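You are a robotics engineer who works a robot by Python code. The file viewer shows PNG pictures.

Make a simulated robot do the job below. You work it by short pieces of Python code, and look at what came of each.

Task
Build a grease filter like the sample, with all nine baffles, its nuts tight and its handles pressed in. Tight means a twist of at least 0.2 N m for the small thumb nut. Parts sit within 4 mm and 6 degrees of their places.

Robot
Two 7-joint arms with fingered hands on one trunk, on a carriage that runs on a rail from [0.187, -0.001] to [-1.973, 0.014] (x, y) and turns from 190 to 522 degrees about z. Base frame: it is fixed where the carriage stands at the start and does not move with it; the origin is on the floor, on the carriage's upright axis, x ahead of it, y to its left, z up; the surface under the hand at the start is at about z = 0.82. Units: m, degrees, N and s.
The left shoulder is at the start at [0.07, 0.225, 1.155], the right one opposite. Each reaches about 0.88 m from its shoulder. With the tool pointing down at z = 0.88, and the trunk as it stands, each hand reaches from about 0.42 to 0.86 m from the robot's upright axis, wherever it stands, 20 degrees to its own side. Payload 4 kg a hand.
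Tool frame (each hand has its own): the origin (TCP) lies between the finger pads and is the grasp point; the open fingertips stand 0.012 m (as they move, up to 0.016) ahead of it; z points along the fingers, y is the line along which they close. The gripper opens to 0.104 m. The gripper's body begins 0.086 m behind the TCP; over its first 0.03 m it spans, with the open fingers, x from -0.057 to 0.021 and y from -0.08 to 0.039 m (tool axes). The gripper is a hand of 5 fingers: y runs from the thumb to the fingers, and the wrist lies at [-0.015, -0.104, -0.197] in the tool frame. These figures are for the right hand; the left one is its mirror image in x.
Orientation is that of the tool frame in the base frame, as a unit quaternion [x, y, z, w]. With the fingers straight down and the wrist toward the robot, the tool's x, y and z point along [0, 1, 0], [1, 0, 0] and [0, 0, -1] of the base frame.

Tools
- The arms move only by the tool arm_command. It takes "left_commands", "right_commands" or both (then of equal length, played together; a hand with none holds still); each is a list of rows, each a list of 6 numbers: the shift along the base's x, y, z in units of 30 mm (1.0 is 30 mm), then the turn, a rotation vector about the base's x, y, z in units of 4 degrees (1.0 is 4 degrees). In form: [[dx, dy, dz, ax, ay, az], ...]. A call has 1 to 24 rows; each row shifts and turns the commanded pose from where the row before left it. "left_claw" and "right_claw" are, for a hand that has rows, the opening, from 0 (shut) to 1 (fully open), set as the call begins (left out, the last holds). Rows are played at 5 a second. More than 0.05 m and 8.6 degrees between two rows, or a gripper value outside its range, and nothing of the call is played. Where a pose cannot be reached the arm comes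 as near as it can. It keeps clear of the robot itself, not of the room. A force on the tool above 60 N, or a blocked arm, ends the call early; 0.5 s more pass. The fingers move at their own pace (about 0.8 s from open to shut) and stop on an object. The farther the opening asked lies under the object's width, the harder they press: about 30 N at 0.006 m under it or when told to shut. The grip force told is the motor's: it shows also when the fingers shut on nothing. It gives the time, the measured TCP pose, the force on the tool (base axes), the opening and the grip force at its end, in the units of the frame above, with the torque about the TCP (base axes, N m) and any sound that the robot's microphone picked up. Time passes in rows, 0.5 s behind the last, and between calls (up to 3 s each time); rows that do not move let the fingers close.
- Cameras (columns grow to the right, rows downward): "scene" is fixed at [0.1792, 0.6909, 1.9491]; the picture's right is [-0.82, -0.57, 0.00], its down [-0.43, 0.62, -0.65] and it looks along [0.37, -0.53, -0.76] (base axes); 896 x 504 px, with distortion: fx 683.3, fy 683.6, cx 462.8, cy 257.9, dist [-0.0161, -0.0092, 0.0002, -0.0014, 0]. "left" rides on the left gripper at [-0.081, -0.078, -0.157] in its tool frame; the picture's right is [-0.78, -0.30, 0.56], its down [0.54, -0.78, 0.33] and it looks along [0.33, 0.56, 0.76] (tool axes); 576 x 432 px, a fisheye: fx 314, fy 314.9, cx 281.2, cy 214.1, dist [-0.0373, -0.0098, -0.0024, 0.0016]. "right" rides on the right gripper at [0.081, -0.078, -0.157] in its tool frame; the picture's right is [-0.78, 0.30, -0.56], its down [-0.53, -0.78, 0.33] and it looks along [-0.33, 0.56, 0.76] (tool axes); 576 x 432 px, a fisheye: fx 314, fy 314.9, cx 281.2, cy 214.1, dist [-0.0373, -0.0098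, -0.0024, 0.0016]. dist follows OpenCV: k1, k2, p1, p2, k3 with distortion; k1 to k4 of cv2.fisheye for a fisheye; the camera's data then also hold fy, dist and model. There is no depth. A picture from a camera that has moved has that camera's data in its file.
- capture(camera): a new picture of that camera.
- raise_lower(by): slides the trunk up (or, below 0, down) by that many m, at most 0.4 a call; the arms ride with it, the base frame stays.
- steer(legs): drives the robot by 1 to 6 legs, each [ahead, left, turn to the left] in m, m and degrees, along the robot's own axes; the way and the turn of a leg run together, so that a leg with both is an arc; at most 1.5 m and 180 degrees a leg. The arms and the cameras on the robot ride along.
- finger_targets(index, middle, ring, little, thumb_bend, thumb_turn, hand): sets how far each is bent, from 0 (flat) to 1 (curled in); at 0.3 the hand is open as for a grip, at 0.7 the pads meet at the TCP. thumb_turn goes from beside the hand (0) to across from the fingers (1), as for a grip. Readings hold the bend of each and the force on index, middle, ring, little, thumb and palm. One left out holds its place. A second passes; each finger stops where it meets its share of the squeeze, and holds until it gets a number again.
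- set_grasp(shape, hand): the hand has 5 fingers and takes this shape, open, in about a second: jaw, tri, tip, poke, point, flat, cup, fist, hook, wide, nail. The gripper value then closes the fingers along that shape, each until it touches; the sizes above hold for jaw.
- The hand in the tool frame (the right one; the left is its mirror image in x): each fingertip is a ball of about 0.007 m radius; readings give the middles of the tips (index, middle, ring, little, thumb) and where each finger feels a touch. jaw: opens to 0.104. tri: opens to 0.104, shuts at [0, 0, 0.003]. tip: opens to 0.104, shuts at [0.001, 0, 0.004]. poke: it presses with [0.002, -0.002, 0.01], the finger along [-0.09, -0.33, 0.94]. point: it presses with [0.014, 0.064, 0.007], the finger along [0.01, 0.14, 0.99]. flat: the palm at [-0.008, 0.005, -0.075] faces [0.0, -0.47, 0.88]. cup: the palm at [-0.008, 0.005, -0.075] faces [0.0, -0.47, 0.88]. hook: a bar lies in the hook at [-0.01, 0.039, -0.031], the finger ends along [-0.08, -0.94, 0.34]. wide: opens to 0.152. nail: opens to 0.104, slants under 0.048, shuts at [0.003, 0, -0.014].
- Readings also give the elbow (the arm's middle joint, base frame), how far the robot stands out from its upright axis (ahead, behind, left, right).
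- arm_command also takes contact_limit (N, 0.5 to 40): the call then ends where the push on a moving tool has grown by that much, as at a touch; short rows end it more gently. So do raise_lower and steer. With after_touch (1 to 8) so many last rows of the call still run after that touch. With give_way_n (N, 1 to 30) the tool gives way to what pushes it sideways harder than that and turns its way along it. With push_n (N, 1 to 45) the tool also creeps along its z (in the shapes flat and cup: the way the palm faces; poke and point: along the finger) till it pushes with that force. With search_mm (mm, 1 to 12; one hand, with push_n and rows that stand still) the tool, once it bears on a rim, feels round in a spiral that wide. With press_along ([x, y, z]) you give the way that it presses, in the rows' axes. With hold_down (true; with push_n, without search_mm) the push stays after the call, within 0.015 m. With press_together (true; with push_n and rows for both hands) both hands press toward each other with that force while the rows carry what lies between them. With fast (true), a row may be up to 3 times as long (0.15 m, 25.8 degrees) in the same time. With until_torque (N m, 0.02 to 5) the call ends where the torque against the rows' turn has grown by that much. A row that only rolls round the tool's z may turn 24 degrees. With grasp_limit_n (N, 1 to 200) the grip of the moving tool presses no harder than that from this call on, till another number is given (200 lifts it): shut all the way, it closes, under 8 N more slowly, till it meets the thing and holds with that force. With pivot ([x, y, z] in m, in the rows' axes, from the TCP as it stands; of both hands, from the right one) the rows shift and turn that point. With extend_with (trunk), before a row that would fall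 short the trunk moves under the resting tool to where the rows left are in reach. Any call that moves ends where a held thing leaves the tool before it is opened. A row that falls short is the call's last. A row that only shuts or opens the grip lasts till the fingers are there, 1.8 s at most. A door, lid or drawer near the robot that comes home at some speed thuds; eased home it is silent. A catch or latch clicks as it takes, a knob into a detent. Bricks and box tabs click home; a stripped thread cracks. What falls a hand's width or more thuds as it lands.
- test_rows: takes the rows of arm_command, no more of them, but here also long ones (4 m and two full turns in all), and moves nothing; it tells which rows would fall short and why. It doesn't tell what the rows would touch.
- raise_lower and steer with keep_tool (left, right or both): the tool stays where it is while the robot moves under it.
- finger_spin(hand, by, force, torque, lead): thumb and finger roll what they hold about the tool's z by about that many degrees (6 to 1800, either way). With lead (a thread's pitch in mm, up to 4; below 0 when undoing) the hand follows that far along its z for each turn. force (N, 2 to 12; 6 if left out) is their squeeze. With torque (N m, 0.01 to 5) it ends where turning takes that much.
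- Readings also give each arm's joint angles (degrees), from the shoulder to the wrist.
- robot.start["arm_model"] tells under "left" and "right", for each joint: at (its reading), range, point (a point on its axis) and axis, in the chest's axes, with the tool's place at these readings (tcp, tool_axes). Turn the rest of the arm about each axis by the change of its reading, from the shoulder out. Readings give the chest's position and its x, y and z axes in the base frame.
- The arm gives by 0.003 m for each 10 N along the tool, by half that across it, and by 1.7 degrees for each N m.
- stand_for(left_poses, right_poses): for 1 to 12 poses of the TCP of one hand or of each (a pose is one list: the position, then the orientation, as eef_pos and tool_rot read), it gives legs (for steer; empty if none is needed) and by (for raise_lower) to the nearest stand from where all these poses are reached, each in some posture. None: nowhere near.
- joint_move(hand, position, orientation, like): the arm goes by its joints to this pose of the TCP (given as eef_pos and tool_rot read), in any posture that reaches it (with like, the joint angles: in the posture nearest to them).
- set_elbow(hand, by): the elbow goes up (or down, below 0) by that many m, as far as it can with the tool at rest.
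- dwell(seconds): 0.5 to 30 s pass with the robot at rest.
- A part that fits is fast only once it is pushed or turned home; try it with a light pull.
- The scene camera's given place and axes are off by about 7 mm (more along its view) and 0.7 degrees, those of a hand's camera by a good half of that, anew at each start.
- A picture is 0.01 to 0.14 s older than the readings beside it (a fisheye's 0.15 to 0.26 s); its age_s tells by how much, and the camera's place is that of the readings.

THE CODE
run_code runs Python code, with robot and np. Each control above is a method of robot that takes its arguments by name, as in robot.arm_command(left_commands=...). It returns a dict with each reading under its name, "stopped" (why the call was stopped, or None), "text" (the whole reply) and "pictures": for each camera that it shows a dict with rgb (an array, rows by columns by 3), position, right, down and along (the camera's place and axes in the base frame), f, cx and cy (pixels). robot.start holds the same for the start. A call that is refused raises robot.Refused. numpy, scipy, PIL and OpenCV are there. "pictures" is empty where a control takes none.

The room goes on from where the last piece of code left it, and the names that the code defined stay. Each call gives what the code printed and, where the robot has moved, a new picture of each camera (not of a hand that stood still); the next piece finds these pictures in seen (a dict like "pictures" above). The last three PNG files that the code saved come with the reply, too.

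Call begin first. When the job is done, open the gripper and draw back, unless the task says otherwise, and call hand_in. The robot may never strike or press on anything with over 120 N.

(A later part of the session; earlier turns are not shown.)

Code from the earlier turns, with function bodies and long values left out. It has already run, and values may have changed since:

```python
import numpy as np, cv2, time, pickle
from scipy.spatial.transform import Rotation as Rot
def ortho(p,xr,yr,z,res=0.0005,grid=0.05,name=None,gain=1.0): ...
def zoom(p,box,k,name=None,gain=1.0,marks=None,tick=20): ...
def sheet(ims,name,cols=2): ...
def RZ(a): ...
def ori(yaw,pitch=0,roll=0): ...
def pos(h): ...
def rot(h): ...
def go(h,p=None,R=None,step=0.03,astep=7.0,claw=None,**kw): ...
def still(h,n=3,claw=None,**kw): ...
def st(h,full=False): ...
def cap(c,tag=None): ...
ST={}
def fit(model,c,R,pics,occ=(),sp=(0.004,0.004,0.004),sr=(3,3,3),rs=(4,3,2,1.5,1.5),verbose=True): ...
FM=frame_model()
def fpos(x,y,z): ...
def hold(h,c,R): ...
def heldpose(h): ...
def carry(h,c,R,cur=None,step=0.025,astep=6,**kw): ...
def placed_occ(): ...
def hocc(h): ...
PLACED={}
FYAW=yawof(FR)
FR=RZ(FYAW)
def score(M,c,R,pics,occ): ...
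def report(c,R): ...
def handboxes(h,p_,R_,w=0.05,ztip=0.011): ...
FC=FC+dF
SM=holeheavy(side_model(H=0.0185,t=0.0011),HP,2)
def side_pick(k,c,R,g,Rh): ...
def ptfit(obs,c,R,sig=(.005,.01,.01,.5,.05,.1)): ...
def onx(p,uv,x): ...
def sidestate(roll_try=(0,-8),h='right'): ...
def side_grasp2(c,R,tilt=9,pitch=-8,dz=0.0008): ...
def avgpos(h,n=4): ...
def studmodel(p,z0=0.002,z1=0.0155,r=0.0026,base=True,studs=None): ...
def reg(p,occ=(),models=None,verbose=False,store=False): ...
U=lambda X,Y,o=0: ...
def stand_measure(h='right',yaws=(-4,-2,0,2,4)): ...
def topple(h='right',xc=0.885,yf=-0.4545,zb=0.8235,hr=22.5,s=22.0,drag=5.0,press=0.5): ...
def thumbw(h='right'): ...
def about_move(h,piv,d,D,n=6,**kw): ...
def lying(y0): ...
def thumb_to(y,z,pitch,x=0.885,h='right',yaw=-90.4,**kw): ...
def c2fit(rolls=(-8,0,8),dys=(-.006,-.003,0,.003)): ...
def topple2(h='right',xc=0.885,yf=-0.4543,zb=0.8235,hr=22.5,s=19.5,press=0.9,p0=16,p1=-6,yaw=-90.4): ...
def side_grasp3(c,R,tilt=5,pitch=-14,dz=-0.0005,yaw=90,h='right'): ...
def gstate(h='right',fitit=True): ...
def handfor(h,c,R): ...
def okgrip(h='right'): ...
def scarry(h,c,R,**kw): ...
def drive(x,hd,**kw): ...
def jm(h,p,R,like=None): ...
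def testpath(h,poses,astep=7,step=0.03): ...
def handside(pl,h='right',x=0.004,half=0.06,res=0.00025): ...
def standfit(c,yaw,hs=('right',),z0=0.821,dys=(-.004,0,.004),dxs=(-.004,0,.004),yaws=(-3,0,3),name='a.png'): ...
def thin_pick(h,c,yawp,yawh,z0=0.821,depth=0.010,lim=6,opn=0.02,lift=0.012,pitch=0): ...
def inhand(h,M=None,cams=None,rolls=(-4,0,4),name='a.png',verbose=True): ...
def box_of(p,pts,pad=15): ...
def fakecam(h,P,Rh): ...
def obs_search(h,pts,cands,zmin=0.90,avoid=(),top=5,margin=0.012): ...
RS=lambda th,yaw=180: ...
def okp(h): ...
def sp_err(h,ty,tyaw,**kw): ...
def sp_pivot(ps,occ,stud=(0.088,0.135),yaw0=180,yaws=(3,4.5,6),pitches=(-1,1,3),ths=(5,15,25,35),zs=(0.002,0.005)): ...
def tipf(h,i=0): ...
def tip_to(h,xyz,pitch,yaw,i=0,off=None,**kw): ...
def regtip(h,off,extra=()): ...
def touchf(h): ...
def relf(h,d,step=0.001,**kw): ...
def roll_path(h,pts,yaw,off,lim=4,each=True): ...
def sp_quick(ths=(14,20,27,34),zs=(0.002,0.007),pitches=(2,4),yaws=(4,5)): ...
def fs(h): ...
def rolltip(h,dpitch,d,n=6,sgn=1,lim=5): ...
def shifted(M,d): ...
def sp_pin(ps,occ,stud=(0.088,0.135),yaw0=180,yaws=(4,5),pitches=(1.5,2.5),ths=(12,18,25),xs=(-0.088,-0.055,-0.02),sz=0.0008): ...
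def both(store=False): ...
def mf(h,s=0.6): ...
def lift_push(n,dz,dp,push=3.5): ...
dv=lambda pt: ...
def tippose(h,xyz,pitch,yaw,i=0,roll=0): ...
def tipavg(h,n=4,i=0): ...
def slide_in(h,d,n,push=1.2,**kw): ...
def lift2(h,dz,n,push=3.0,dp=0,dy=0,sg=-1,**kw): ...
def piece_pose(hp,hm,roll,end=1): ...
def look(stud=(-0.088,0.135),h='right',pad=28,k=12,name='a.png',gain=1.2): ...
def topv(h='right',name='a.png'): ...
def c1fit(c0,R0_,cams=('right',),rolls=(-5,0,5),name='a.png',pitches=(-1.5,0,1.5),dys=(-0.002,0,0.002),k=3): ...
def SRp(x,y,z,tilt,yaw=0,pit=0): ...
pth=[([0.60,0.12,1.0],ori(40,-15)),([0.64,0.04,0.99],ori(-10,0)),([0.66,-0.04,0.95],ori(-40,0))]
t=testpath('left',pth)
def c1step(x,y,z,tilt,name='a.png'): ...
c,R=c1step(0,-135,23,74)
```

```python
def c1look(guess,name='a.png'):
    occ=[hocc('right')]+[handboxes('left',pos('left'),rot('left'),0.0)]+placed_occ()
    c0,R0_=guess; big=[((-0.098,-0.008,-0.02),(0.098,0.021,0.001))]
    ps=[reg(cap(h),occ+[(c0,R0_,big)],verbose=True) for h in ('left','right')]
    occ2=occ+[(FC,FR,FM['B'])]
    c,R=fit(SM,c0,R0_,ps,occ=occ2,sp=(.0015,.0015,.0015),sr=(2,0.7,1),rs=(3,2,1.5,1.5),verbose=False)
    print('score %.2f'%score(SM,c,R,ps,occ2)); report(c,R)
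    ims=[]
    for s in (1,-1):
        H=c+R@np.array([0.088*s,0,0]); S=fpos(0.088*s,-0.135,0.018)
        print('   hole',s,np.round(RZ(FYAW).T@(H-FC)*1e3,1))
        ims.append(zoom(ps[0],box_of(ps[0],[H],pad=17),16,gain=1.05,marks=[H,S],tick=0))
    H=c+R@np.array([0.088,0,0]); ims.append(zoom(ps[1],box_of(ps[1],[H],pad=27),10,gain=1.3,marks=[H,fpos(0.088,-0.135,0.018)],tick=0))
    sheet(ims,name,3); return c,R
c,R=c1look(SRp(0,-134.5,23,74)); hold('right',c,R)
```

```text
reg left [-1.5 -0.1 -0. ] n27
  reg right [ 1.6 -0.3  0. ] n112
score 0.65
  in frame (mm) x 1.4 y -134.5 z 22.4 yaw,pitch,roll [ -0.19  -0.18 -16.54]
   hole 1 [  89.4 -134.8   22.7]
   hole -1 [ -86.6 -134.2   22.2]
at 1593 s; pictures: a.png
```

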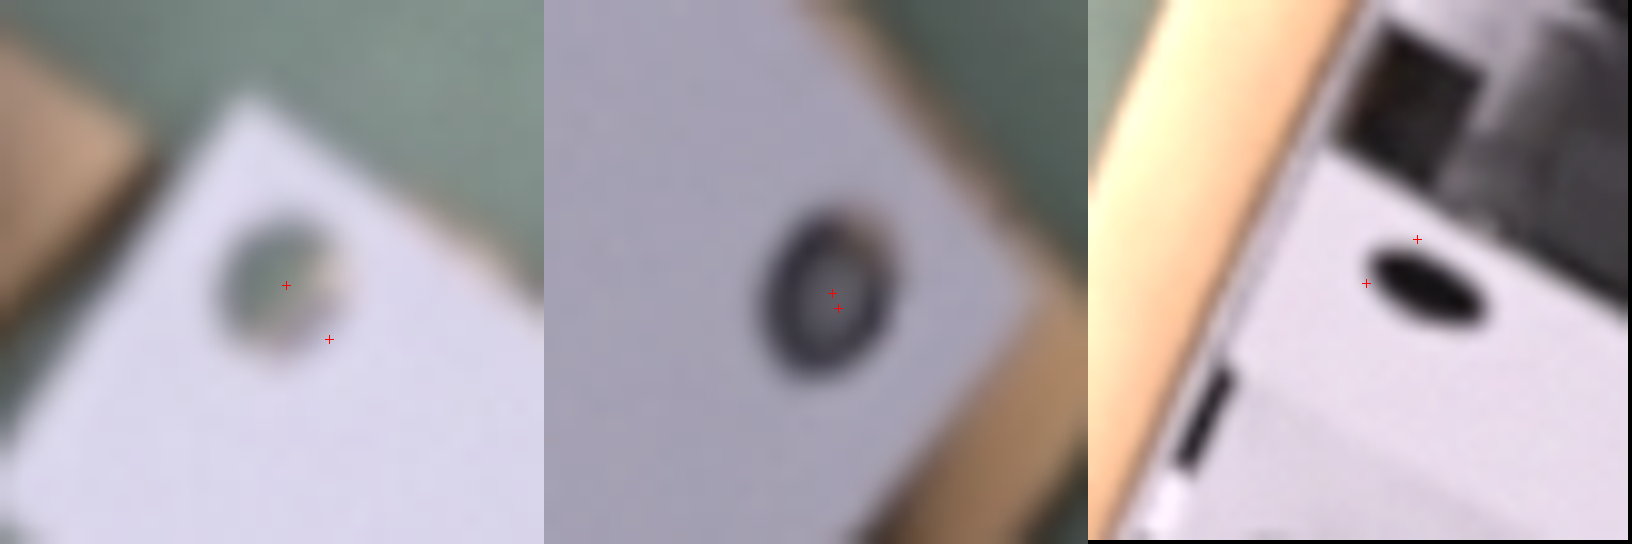

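```python
def holes_view(name='a.png'):
    c,R=heldpose('right'); pl=cap('left'); pr=cap('right'); ims=[]
    for s in (1,-1):
        H=fpos(0.088*s+0.002,-0.135,0.017); ims.append(zoom(pl,box_of(pl,[H],pad=17),14,gain=1.05,tick=0))
    H=fpos(0.09,-0.135,0.014); ims.append(zoom(pr,box_of(pr,[H],pad=24),10,gain=1.3,tick=0))
    if name: sheet(ims,name,3)
    return ims
r=relf('right',[-0.7,-0.6,-2.5],step=0.0007); fs('right'); print(mf('right')); A=holes_view(None)
r=relf('right',[0,0,-2.0],step=0.0007); fs('right'); print(mf('right')); B=holes_view(None)
sheet(A+B,'a.png',3)
```

```text
tip [   0.5 -136.6   15. ] thumb [   0.9 -135.    27. ] F [0.7, -1.0, -0.7] ff [5.3, 0.1, 4.5] [(0, [0.3, -136.0, 20.8]), (4, [0.5, -136.0, 21.2])] beta 84 r 5.8
[ 0.09 -0.07 -0.45]
  tip [  -0.4 -135.9   12.3] thumb [  -0.  -134.3   24.3] F [-0.1, -1.0, -1.1] ff [5.4, 0.0, 4.5] [(0, [-0.4, -134.4, 17.5]), (4, [-0.4, -136.1, 20.0])] beta 74 r 5.3
[ 0.03 -0.26 -1.01]
at 1596 s; pictures: scene, right, a.png
```

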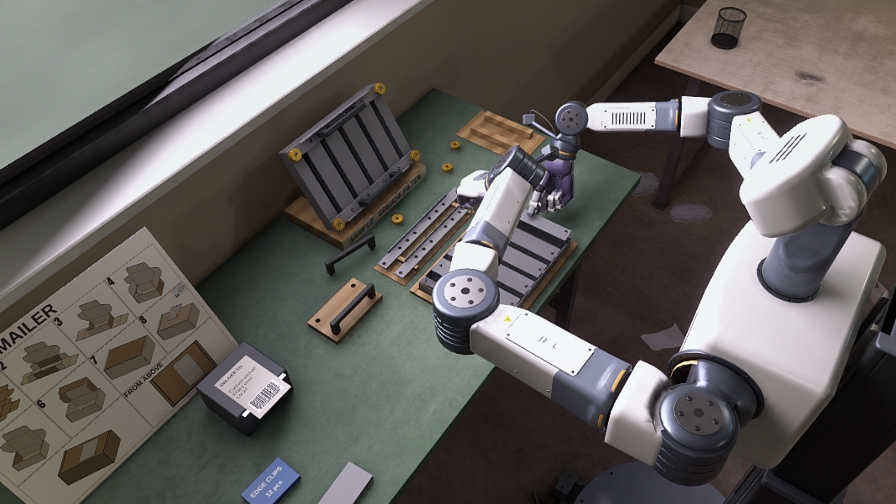

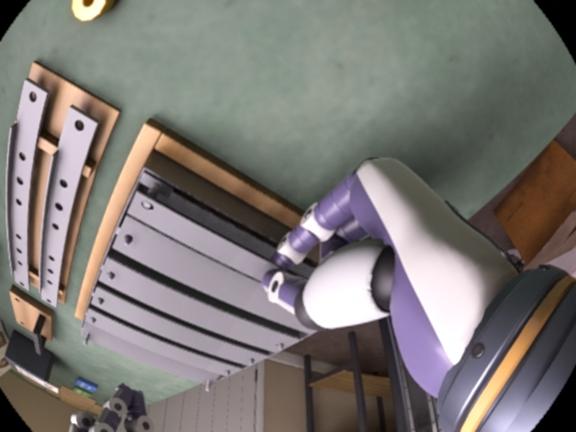

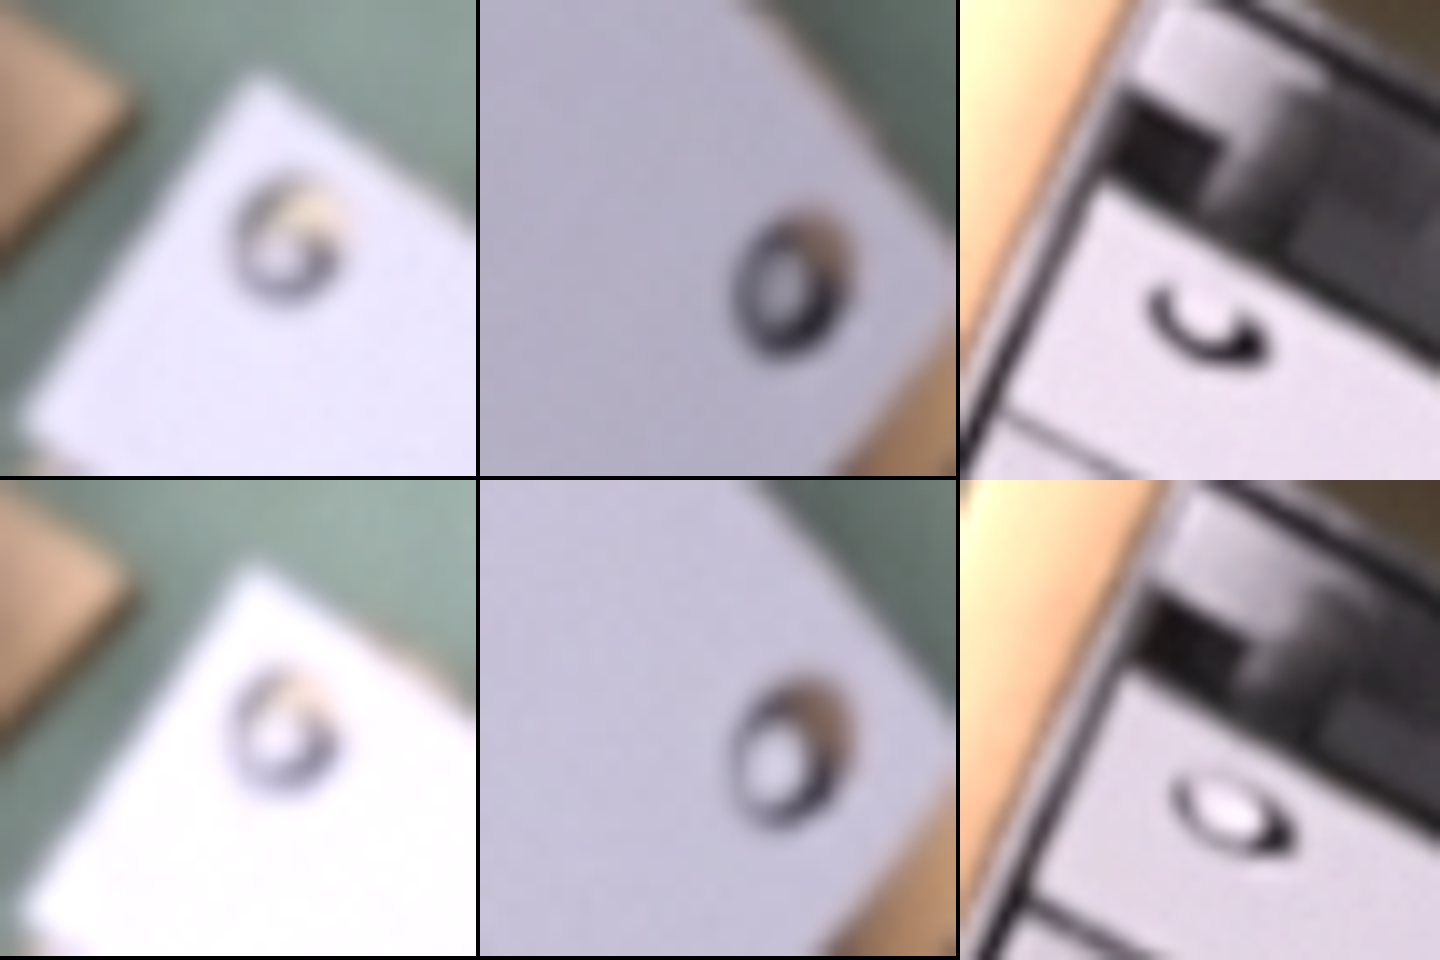

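```python
for i in range(7):
    r=relf('right',[0,0.05,-1.1],step=0.00055); f=mf('right',0.5); fs('right'); print(np.round(f,1))
    if f[2]>0.5: break
holes_view()
```

```text
tip [   0.6 -135.5   11.3] thumb [   1.  -133.9   23.3] F [-0.2, 0.1, -1.0] ff [5.3, 0.0, 4.6] [(0, [0.5, -134.5, 17.3]), (4, [1.5, -135.0, 18.4])] beta 81 r 6.1
[-0.1  0.3 -0.1]
  tip [  -0.2 -135.    10.5] thumb [   0.2 -133.4   22.5] F [0.4, 0.0, -1.2] ff [5.3, 0.1, 4.6] [(0, [-0.4, -133.9, 16.2]), (4, [0.5, -134.7, 17.5])] beta 79 r 5.7
[ 0.1  0.3 -0.9]
  tip [  -0.2 -135.4    8.9] thumb [   0.2 -133.8   20.9] F [0.7, -0.5, -1.5] ff [5.4, 0.0, 4.5] [(0, [0.2, -134.5, 14.9]), (4, [0.1, -134.5, 15.9])] beta 82 r 6.1
[-0.4  0.3 -0.6]
  tip [-1.000e-01 -1.365e+02  8.600e+00] thumb [   0.3 -134.9   20.6] F [0.2, 1.8, -0.6] ff [5.4, 0.1, 4.7] [(0, [0.4, -135.7, 14.2]), (4, [0.5, -136.8, 15.5])] beta 82 r 5.7
[ 0.  -0.2 -0.5]
  tip [ 1.00e-01 -1.36e+02  6.60e+00] thumb [   0.5 -134.4   18.6] F [-0.2, 0.6, -0.4] ff [5.5, 0.0, 4.6] [(0, [0.4, -134.9, 11.1]), (4, [0.0, -135.6, 12.9])] beta 76 r 4.6
[ 0.2  0.4 -0.9]
  tip [   0.8 -137.7    8.4] thumb [   0.5 -135.2   18.7] F [0.9, 0.4, 0.7] ff [7.4, 0.1, 5.3] [(0, [-0.5, -136.3, 9.2]), (4, [0.4, -136.2, 13.4])] beta 27 r 2.1
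[0.4 0.6 1. ]
at 1603 s; pictures: scene, right, a.png
```

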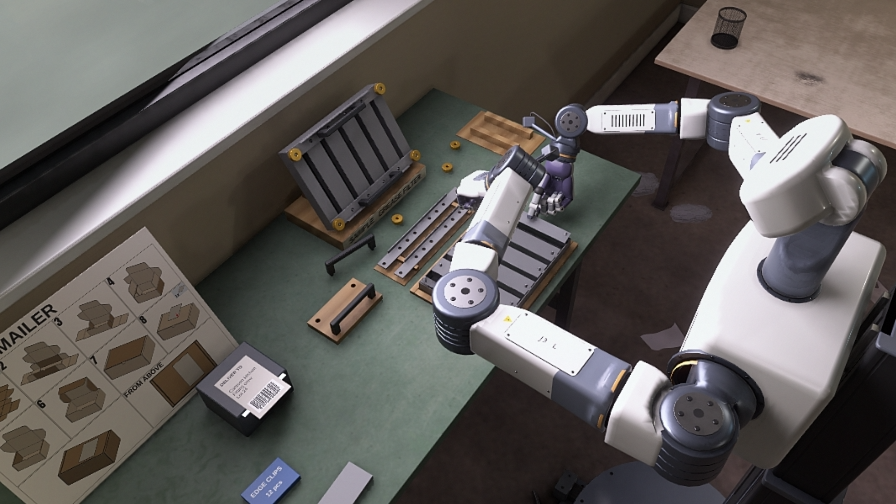

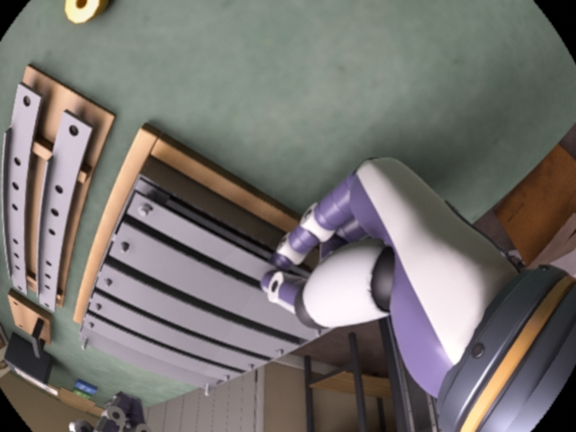

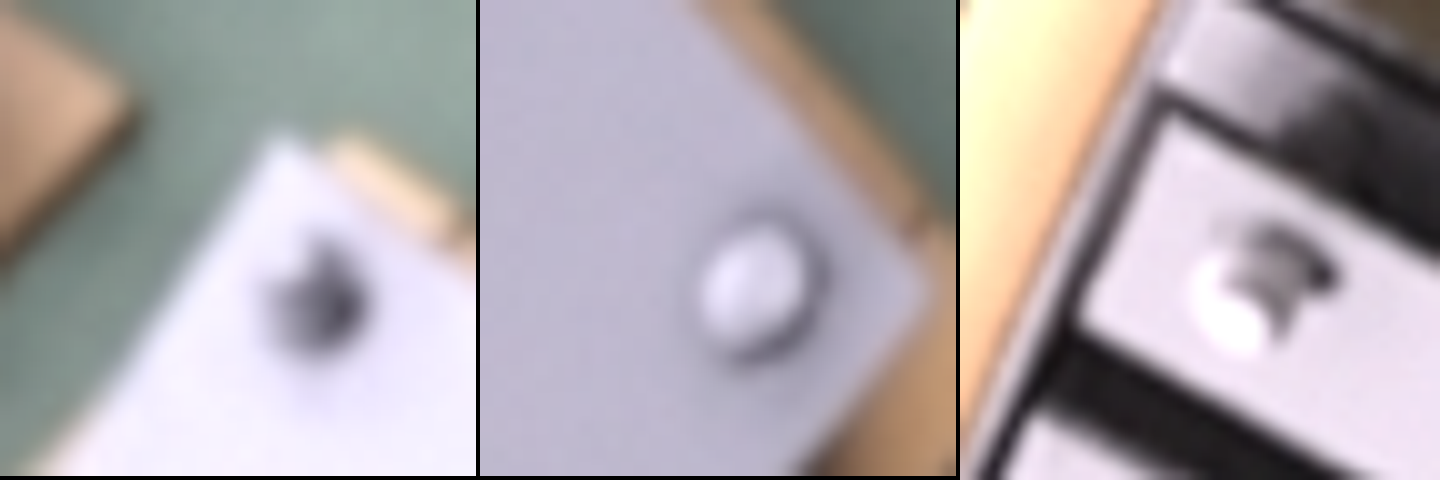

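```python
c,R=c1look(SRp(0,-135,13.5,74),name='b.png')
pit=Rot.from_matrix(RZ(FYAW).T@R).as_euler('ZYX',degrees=True)[1]
if abs(pit)<1.0:
    still('right',4,claw=0.0,grasp_limit_n=3); fs('right')
    r=relf('right',[0,-4,0.1],step=0.0008); f=mf('right',0.5); fs('right'); print(np.round(f,1)); A=holes_view()
```

```text
reg left [-0.1 -0.  -0. ] n37
  reg right [ 2.3 -0.3 -0.2] n116
score 0.83
  in frame (mm) x -1.4 y -135.8 z 13.1 yaw,pitch,roll [  0.03   0.16 -17.62]
   hole 1 [  86.6 -135.7   12.9]
   hole -1 [ -89.4 -135.8   13.4]
  tip [ 1.00e-01 -1.36e+02  8.30e+00] thumb [   1.  -134.2   19.9] F [0.4, 0.6, 2.4] ff [5.2, 0.1, 2.4] [(0, [0.6, -137.5, 7.8]), (4, [0.4, -137.0, 14.7])] beta -20 r 1.6
  tip [   0.7 -137.7    7.2] thumb [   1.5 -135.9   18.8] F [0.4, 3.4, 1.2] ff [3.8, 0.0, 2.5] [(0, [1.0, -138.5, 6.5]), (4, [1.3, -136.8, 13.8])] beta -41 r 1.1
[-0.3  2.   1.2]
at 1606 s; pictures: scene, b.png, a.png
```

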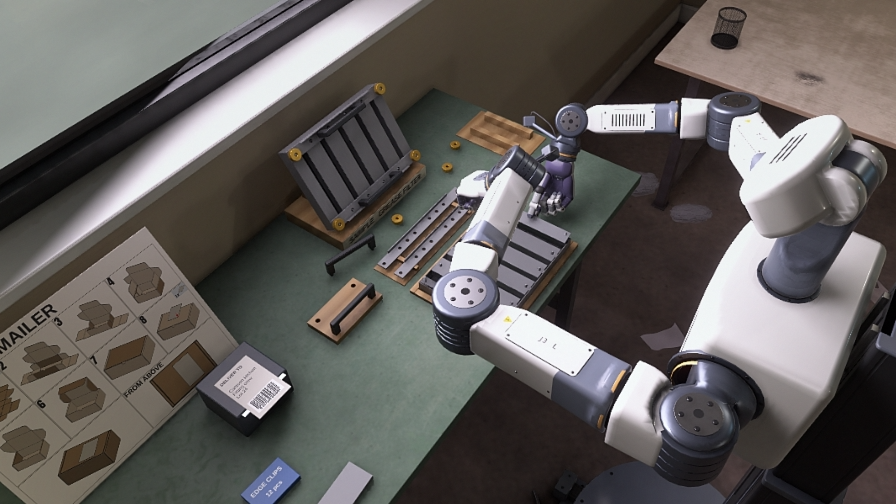

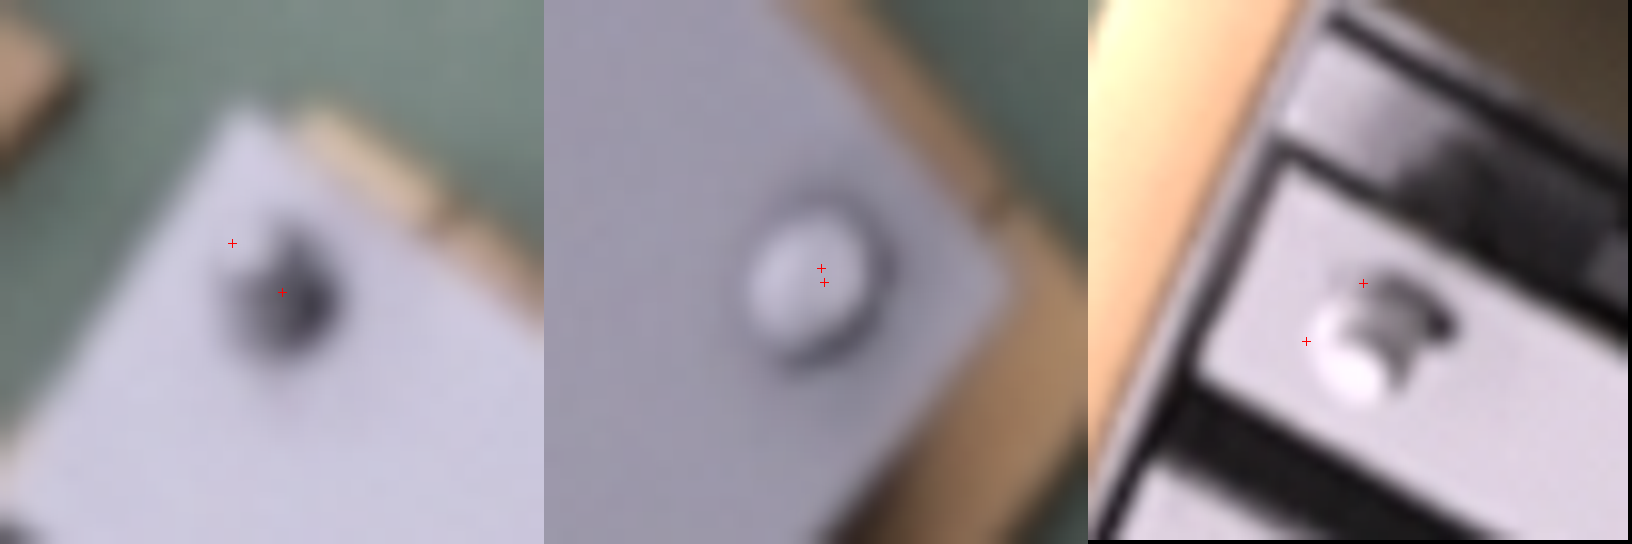

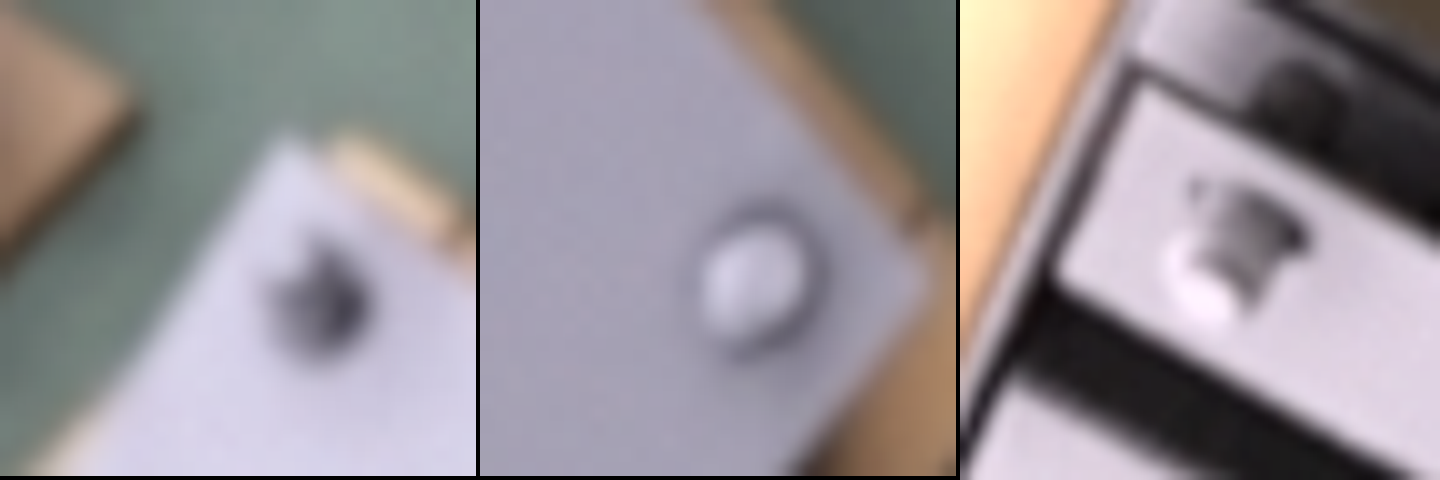

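```python
r=relf('right',[0,-4,0],step=0.001); f=mf('right',0.5); fs('right'); print(np.round(f,1)); A=holes_view(None)
if abs(f[1])<6:
    r=relf('right',[0,-10,-0.8],step=0.002); fs('right')
    r=relf('right',[0,-8,0],step=0.002); fs('right')
B=holes_view(None); sheet(A+B,'a.png',3)
```

```text
tip [  -0.  -138.8    6.8] thumb [   1.3 -136.2   19.1] F [1.5, 7.8, -0.9] ff [8.7, 0.0, 2.1] [(0, [1.6, -139.0, 2.1]), (4, [1.0, -136.8, 14.0])] beta -88 r 5.0
[ 0.6  8.2 -1.2]
at 1608 s; pictures: scene, a.png
```

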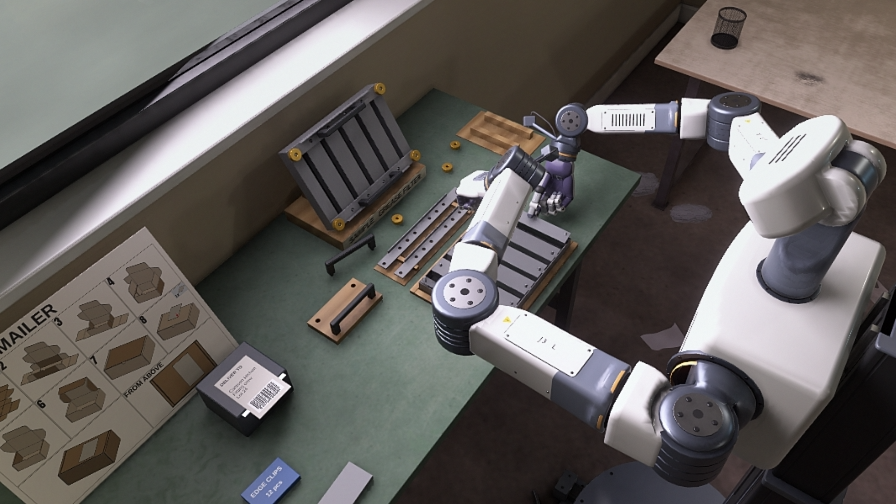

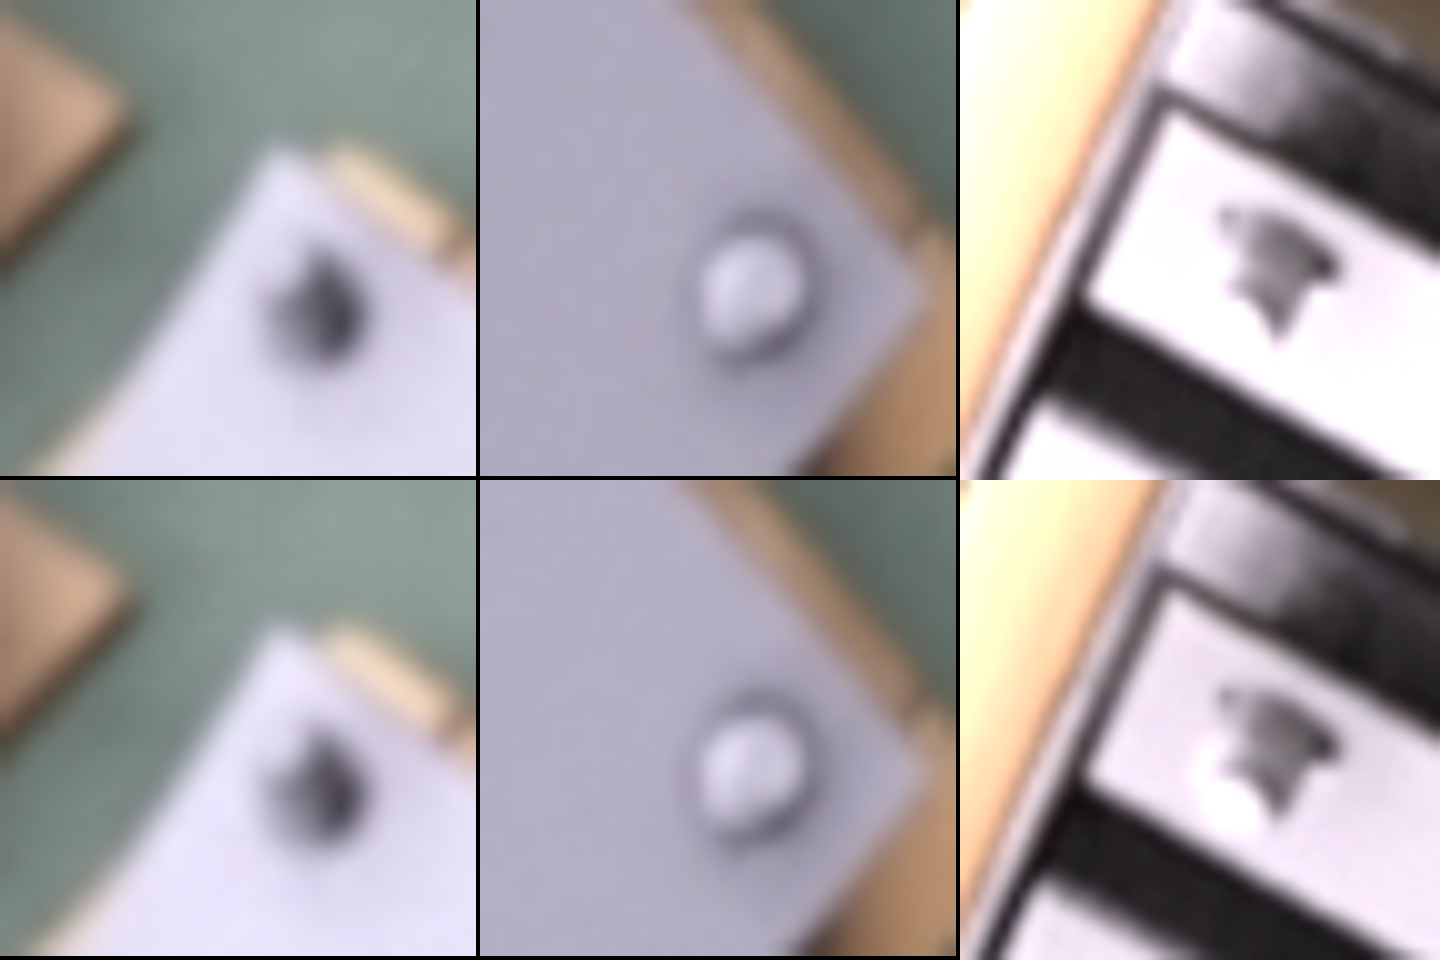

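```python
r=relf('right',[0,4.0,0],step=0.001); f=mf('right',0.5); fs('right'); print(np.round(f,1))
r=relf('right',[0,0.5,1.4],step=0.0007); f=mf('right',0.5); fs('right'); print(np.round(f,1))
for i in range(3):
    r=relf('right',[0,-2,0],step=0.001); f=mf('right',0.5); fs('right'); print(np.round(f,1))
    if f[1]>4.5: break
holes_view()
```

```text
tip [  -0.  -138.7    6.8] thumb [   1.3 -136.1   19.1] F [0.6, 3.3, -0.4] ff [4.4, 0.0, 2.0] [(0, [0.6, -139.8, 4.1]), (4, [0.4, -138.0, 13.1])] beta -69 r 2.9
[0.2 3.  0.1]
  tip [   0.3 -139.1    6.9] thumb [   0.5 -136.1   20.4] F [0.8, 1.2, -1.4] ff [2.6, 0.0, 1.9] [(0, [0.1, -137.9, 10.3]), (4, [-0.3, -137.7, 14.8])] beta 70 r 3.6
[ 0.4  0.6 -0.3]
  tip [   0.3 -139.4    6.9] thumb [   0.5 -136.4   20.4] F [0.4, 4.0, -0.3] ff [4.4, 0.0, 1.9] [(0, [0.9, -138.8, 6.4]), (4, [-1.0, -138.7, 14.4])] beta -41 r 0.9
[-0.3  3.4 -0.6]
  tip [  -0.7 -138.6    7.3] thumb [   0.2 -136.6   19.9] F [1.5, 6.5, -0.9] ff [7.8, 0.0, 2.3] [(0, [0.9, -139.4, 3.8]), (4, [-1.6, -138.9, 14.8])] beta -77 r 3.9
[ 1.8  6.6 -0.3]
at 1613 s; pictures: scene, a.png
```

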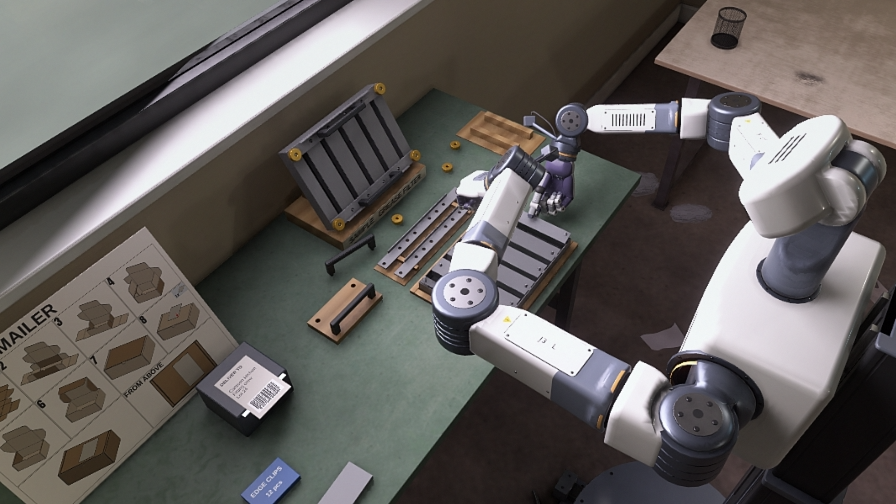

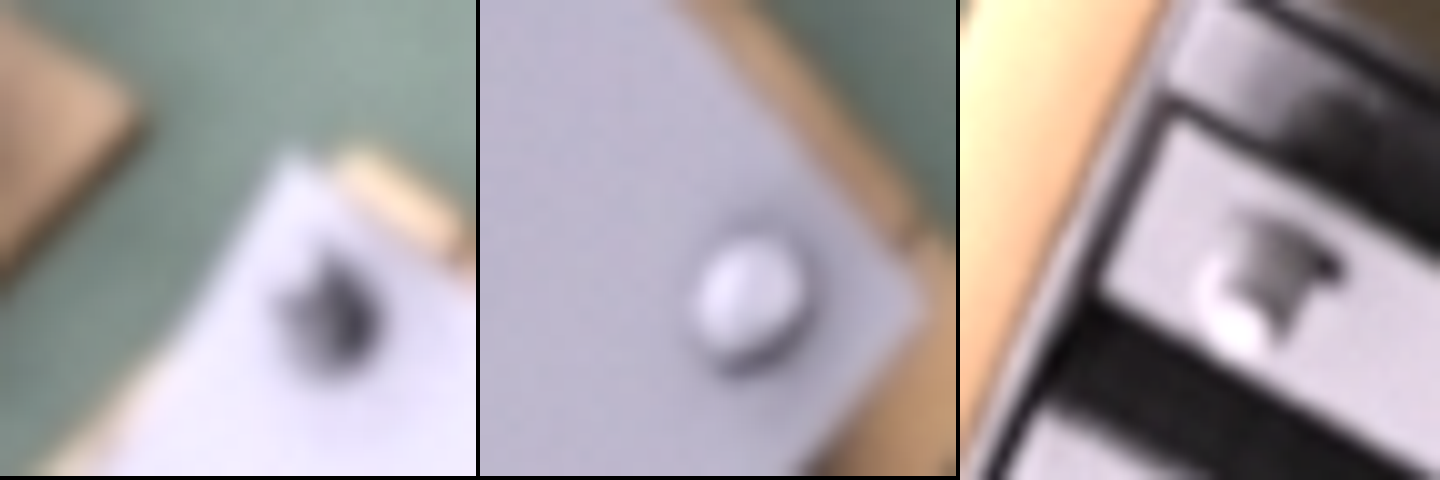

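```python
r=relf('right',[0,4.3,0],step=0.001); f=mf('right',0.5); fs('right'); print(np.round(f,1))
r=relf('right',[0,0,1.8],step=0.0006); f=mf('right',0.5); fs('right'); print(np.round(f,1))
for i in range(2):
    r=relf('right',[0,-2,0],step=0.001); f=mf('right',0.5); fs('right'); print(np.round(f,1))
    if f[1]>4.5: break
holes_view()
```

```text
tip [   0.2 -137.7    6.2] thumb [   0.4 -134.6   18.2] F [-0.3, 0.6, 2.6] ff [6.1, 0.1, 2.7] [(0, [1.1, -139.3, 5.6]), (4, [1.1, -138.2, 12.8])] beta -21 r 2.0
[-0.3  0.6  1.9]
  tip [  -1.  -138.6    9.4] thumb [  -0.5 -135.3   23. ] F [-0.4, 0.4, -1.2] ff [2.5, 0.0, 1.8] [(0, [-0.7, -136.0, 13.6]), (4, [-1.0, -137.8, 15.4])] beta 58 r 5.0
[ 0.3  0.3 -1. ]
  tip [ 1.000e-01 -1.398e+02  8.200e+00] thumb [  -0.6 -137.7   22.3] F [-0.2, 1.2, -1.2] ff [2.3, 0.0, 2.2] [(0, [0.1, -137.9, 13.3]), (4, [-0.7, -140.2, 16.2])] beta 70 r 5.4
[-0.3  1.6 -1. ]
  tip [   0.7 -140.     8.1] thumb [   1.1 -136.8   20.8] F [0.9, 2.5, -0.4] ff [2.3, 0.0, 2.3] [(0, [0.2, -138.1, 12.3]), (4, [0.6, -140.4, 16.0])] beta 66 r 4.6
[ 0.6  2.1 -0.7]
at 1619 s; pictures: scene, a.png
```

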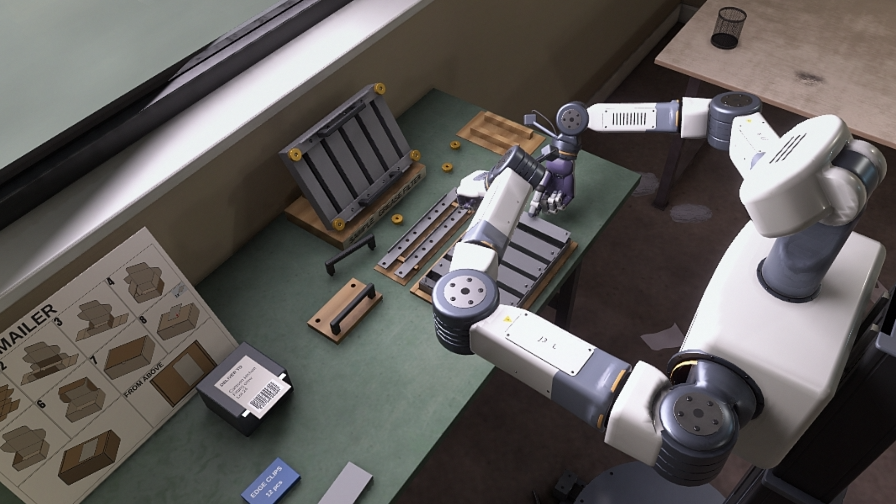

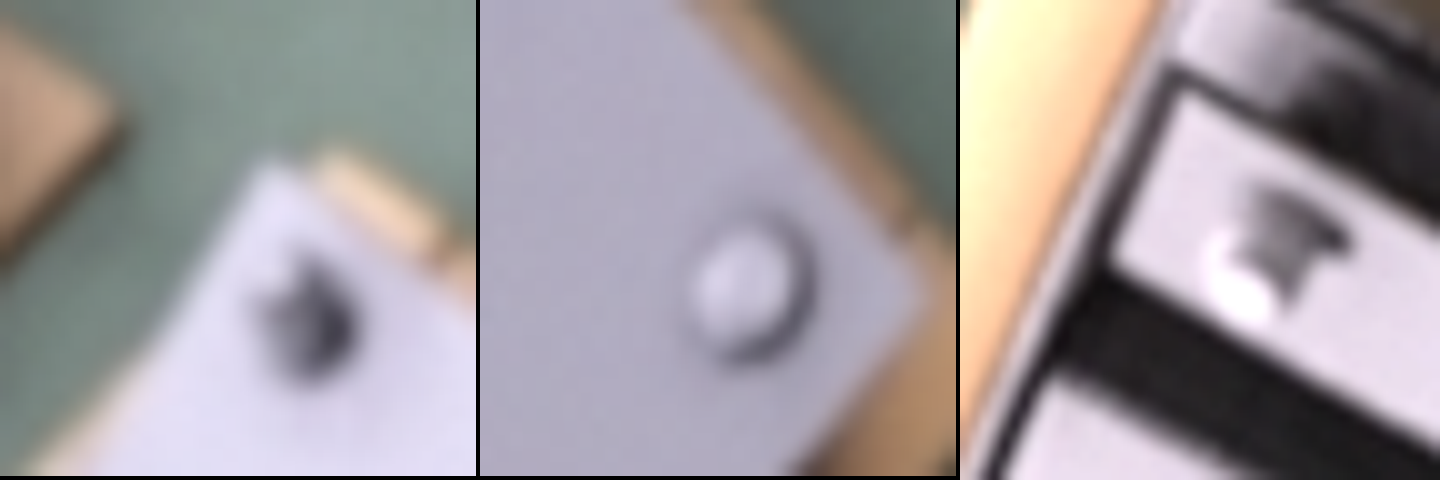

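```python
c,R=c1look(SRp(0,-135.5,14,70,pit=1.0),name='b.png')
c,R=c1look(SRp(0,-135.5,14,70,pit=0.0),name='b.png')
```

```text
reg left [ 1.3 -0.2  0. ] n36
  reg right [ 1.4 -1.3 -0.5] n118
score 0.70
  in frame (mm) x -1.1 y -135.5 z 12.2 yaw,pitch,roll [ 1.000e-02  9.800e-01 -2.135e+01]
   hole 1 [  86.9 -135.5   10.7]
   hole -1 [ -89.1 -135.5   13.7]
  reg left [-0.8  0.   0.1] n36
  reg right [ 1.5 -1.4 -0.6] n116
score 0.84
  in frame (mm) x -1.0 y -135.6 z 12.3 yaw,pitch,roll [  0.04   0.53 -21.36]
   hole 1 [  87.  -135.6   11.5]
   hole -1 [ -89.  -135.7   13.2]
at 1619 s; pictures: b.png
```

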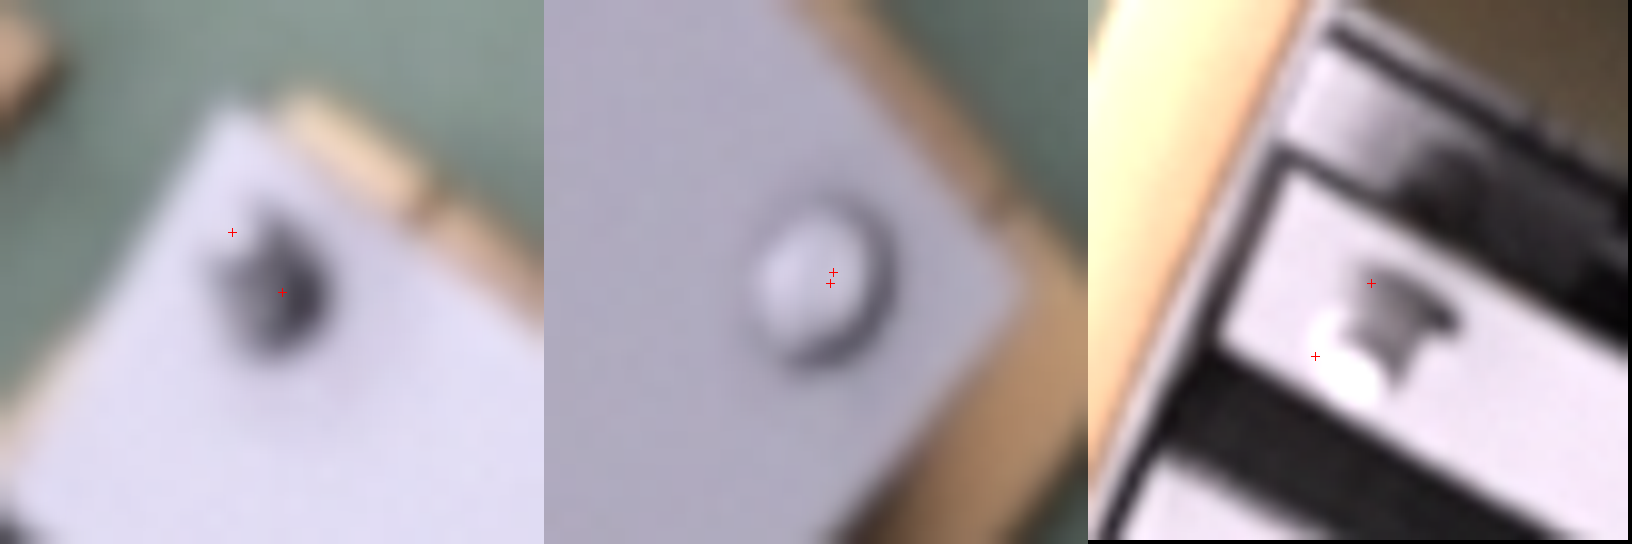

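```python
r=relf('right',[0,-12,-0.6],step=0.002,contact_limit=6); fs('right')
r=relf('right',[0,-8,0],step=0.002,contact_limit=6); fs('right')
holes_view()
```

```text
STOP: stopped in row 5 (right hand): the held thing left the tool; the commanded pose is now the measured one
  tip [   0.9 -147.9   10.2] thumb [-1.000e-01 -1.465e+02  1.830e+01] F [-0.8, -0.6, 0.3] ff [0.0, 0.0, 0.1] [] 
  tip [   1.5 -156.    12.3] thumb [   0.5 -154.6   20.4] F [-0.3, -0.2, 0.5] ff [0.0, 0.0, 0.0] []
at 1621 s; pictures: scene, right, a.png
```

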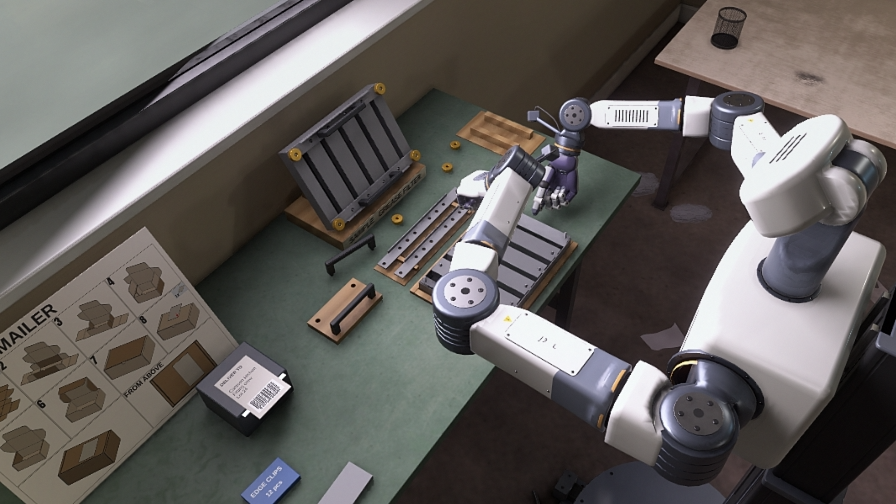

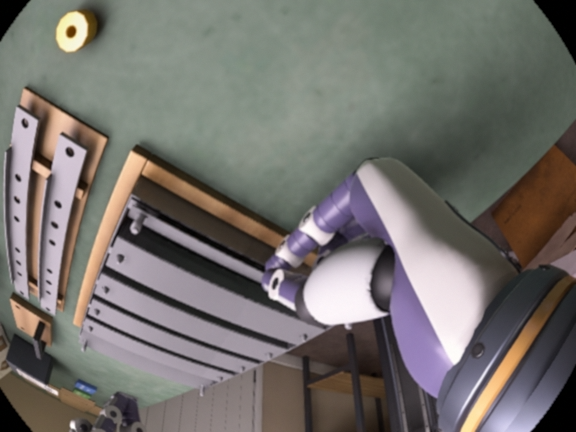

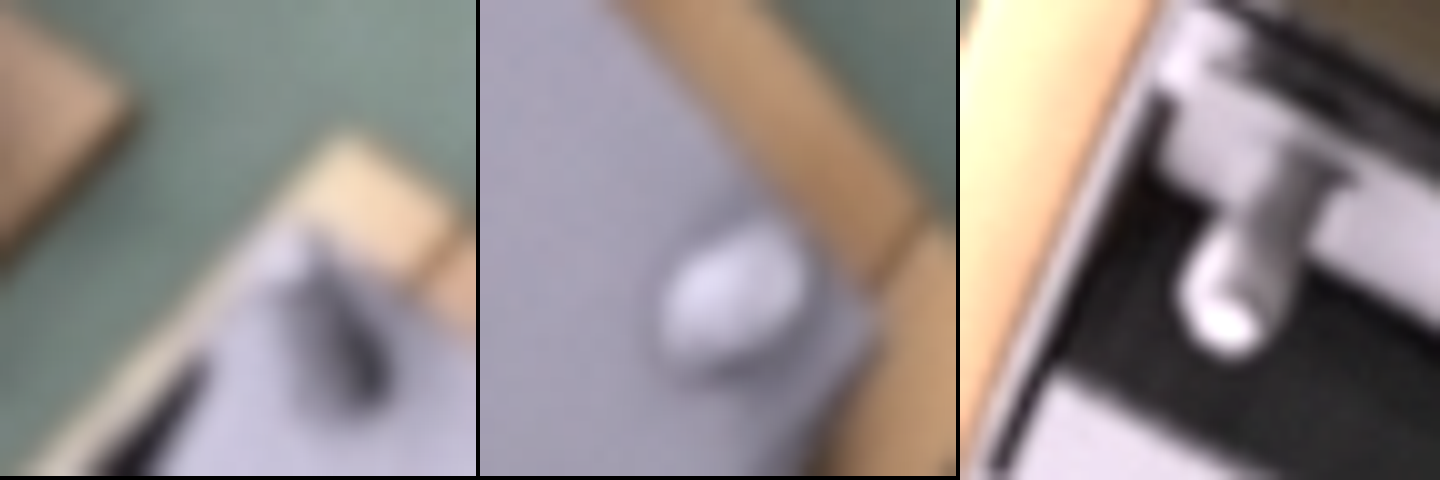

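```python
PLACED['SR']=(SM,)+SRp(0,-135.2,1.6,62)
relf('right',[0,-15,15],step=0.006)
go('left',[0.70,0.02,0.96],ori(-15,0),step=0.02)
r=go('right',[0.66,-0.33,0.95],ori(-90,-40),step=0.02,astep=5)
pth=[([0.68,-0.31,0.97],ori(-50,-10)),([0.72,-0.28,0.96],ori(0,0))]
t=testpath('right',pth); print(t)
if 'every row is in reach' in t:
    for P,Rr in pth: go('right',P,Rr,step=0.02,astep=6)
st('right',True)
```

```text
every row is in reach
right fingertips at the last pose, as now bent (base frame): [[0.722, -0.278, 0.957], [0.716, -0.289, 1.014], [0.713, -0.305, 1.022], [0.712, -0.316, 1.027], [0.714, -0.28, 0.959]]
right pos [ 0.72   -0.2808  0.9607] ypr [ 0.2 -0.2  0.4] F [0.4, 0.9, -0.2] T [-0.01, 0.0, -0.01] w 0.0 gf 3.4 ff [0.0, 0.1, 0.0, 0.0, 0.0, 0.0]
   j [89.8, 56.7, -89.1, 99.6, 63.5, -64.3, 48.6] elbow [0.3681, -0.5007, 1.1554] chest [0.0965, -0.0002, 1.1541] 
   tips [[0.0016, 0.0039, 0.0037], [-0.01, -0.0033, -0.0529], [-0.025, -0.0061, -0.0616], [-0.0363, -0.0069, -0.0667], [-0.0002, -0.004, 0.0021]] [0.7, 0.97, 0.99, 1.0, 0.71, 1.0]
at 1631 s; pictures: scene, right, left
```

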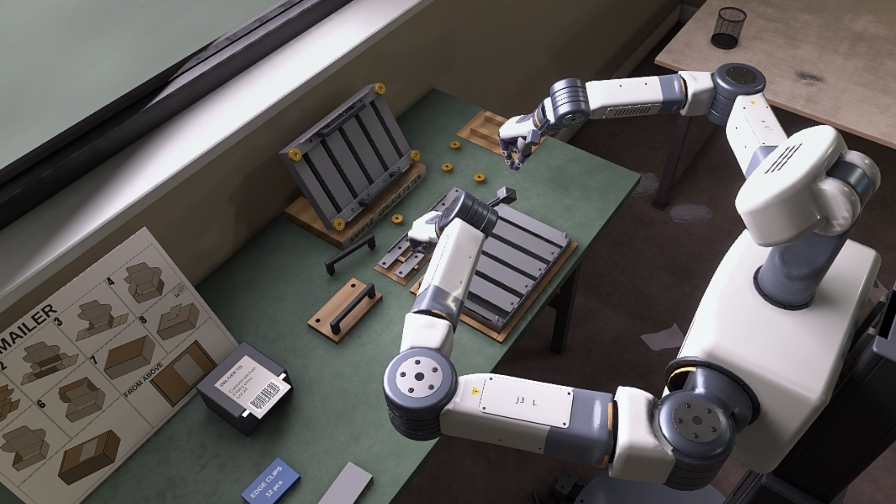

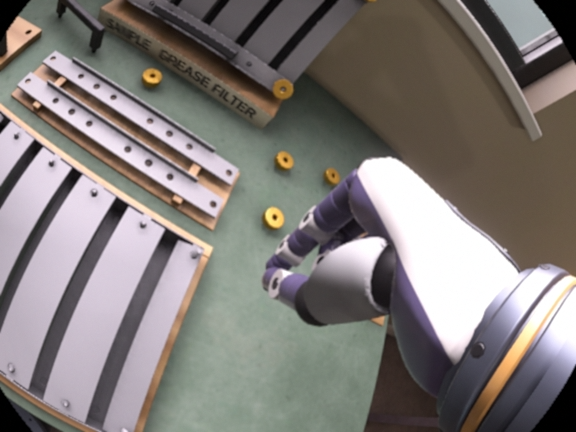

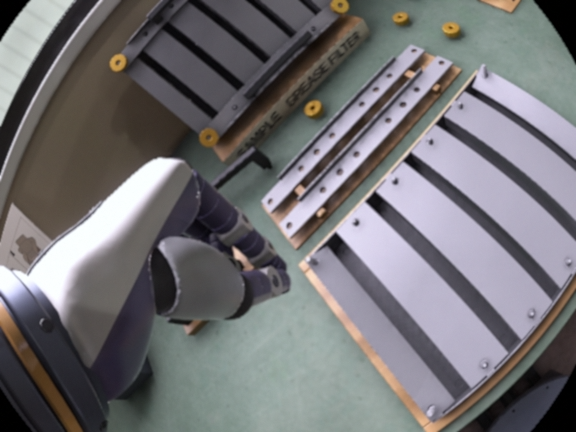

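```python
drive(0.18,0); print(ST['chest position'])
SV=[]
def snap(h,P,Rr,**kw):
    r=go(h,P,Rr,step=0.02,astep=6,**kw); still(h,2); p=cap(h); p['occ']=[hocc('left'),hocc('right')]; SV.append(p); return p
p1=snap('right',[0.82,-0.25,0.90],ori(0,0))
p2=snap('left',[0.82,0.02,0.91],ori(0,0))
sheet([ortho(p,(0.76,0.90),(-0.28,0.05),0.838,res=0.00035,grid=0.02,gain=1.2) for p in (p1,p2)],'a.png',1)
```

```text
None [0.1785, -0.0029, 0.2] [0.1827, -0.001, 1.1535]
[0.1827, -0.001, 1.1535]
at 1636 s; pictures: scene, right, left, a.png
```

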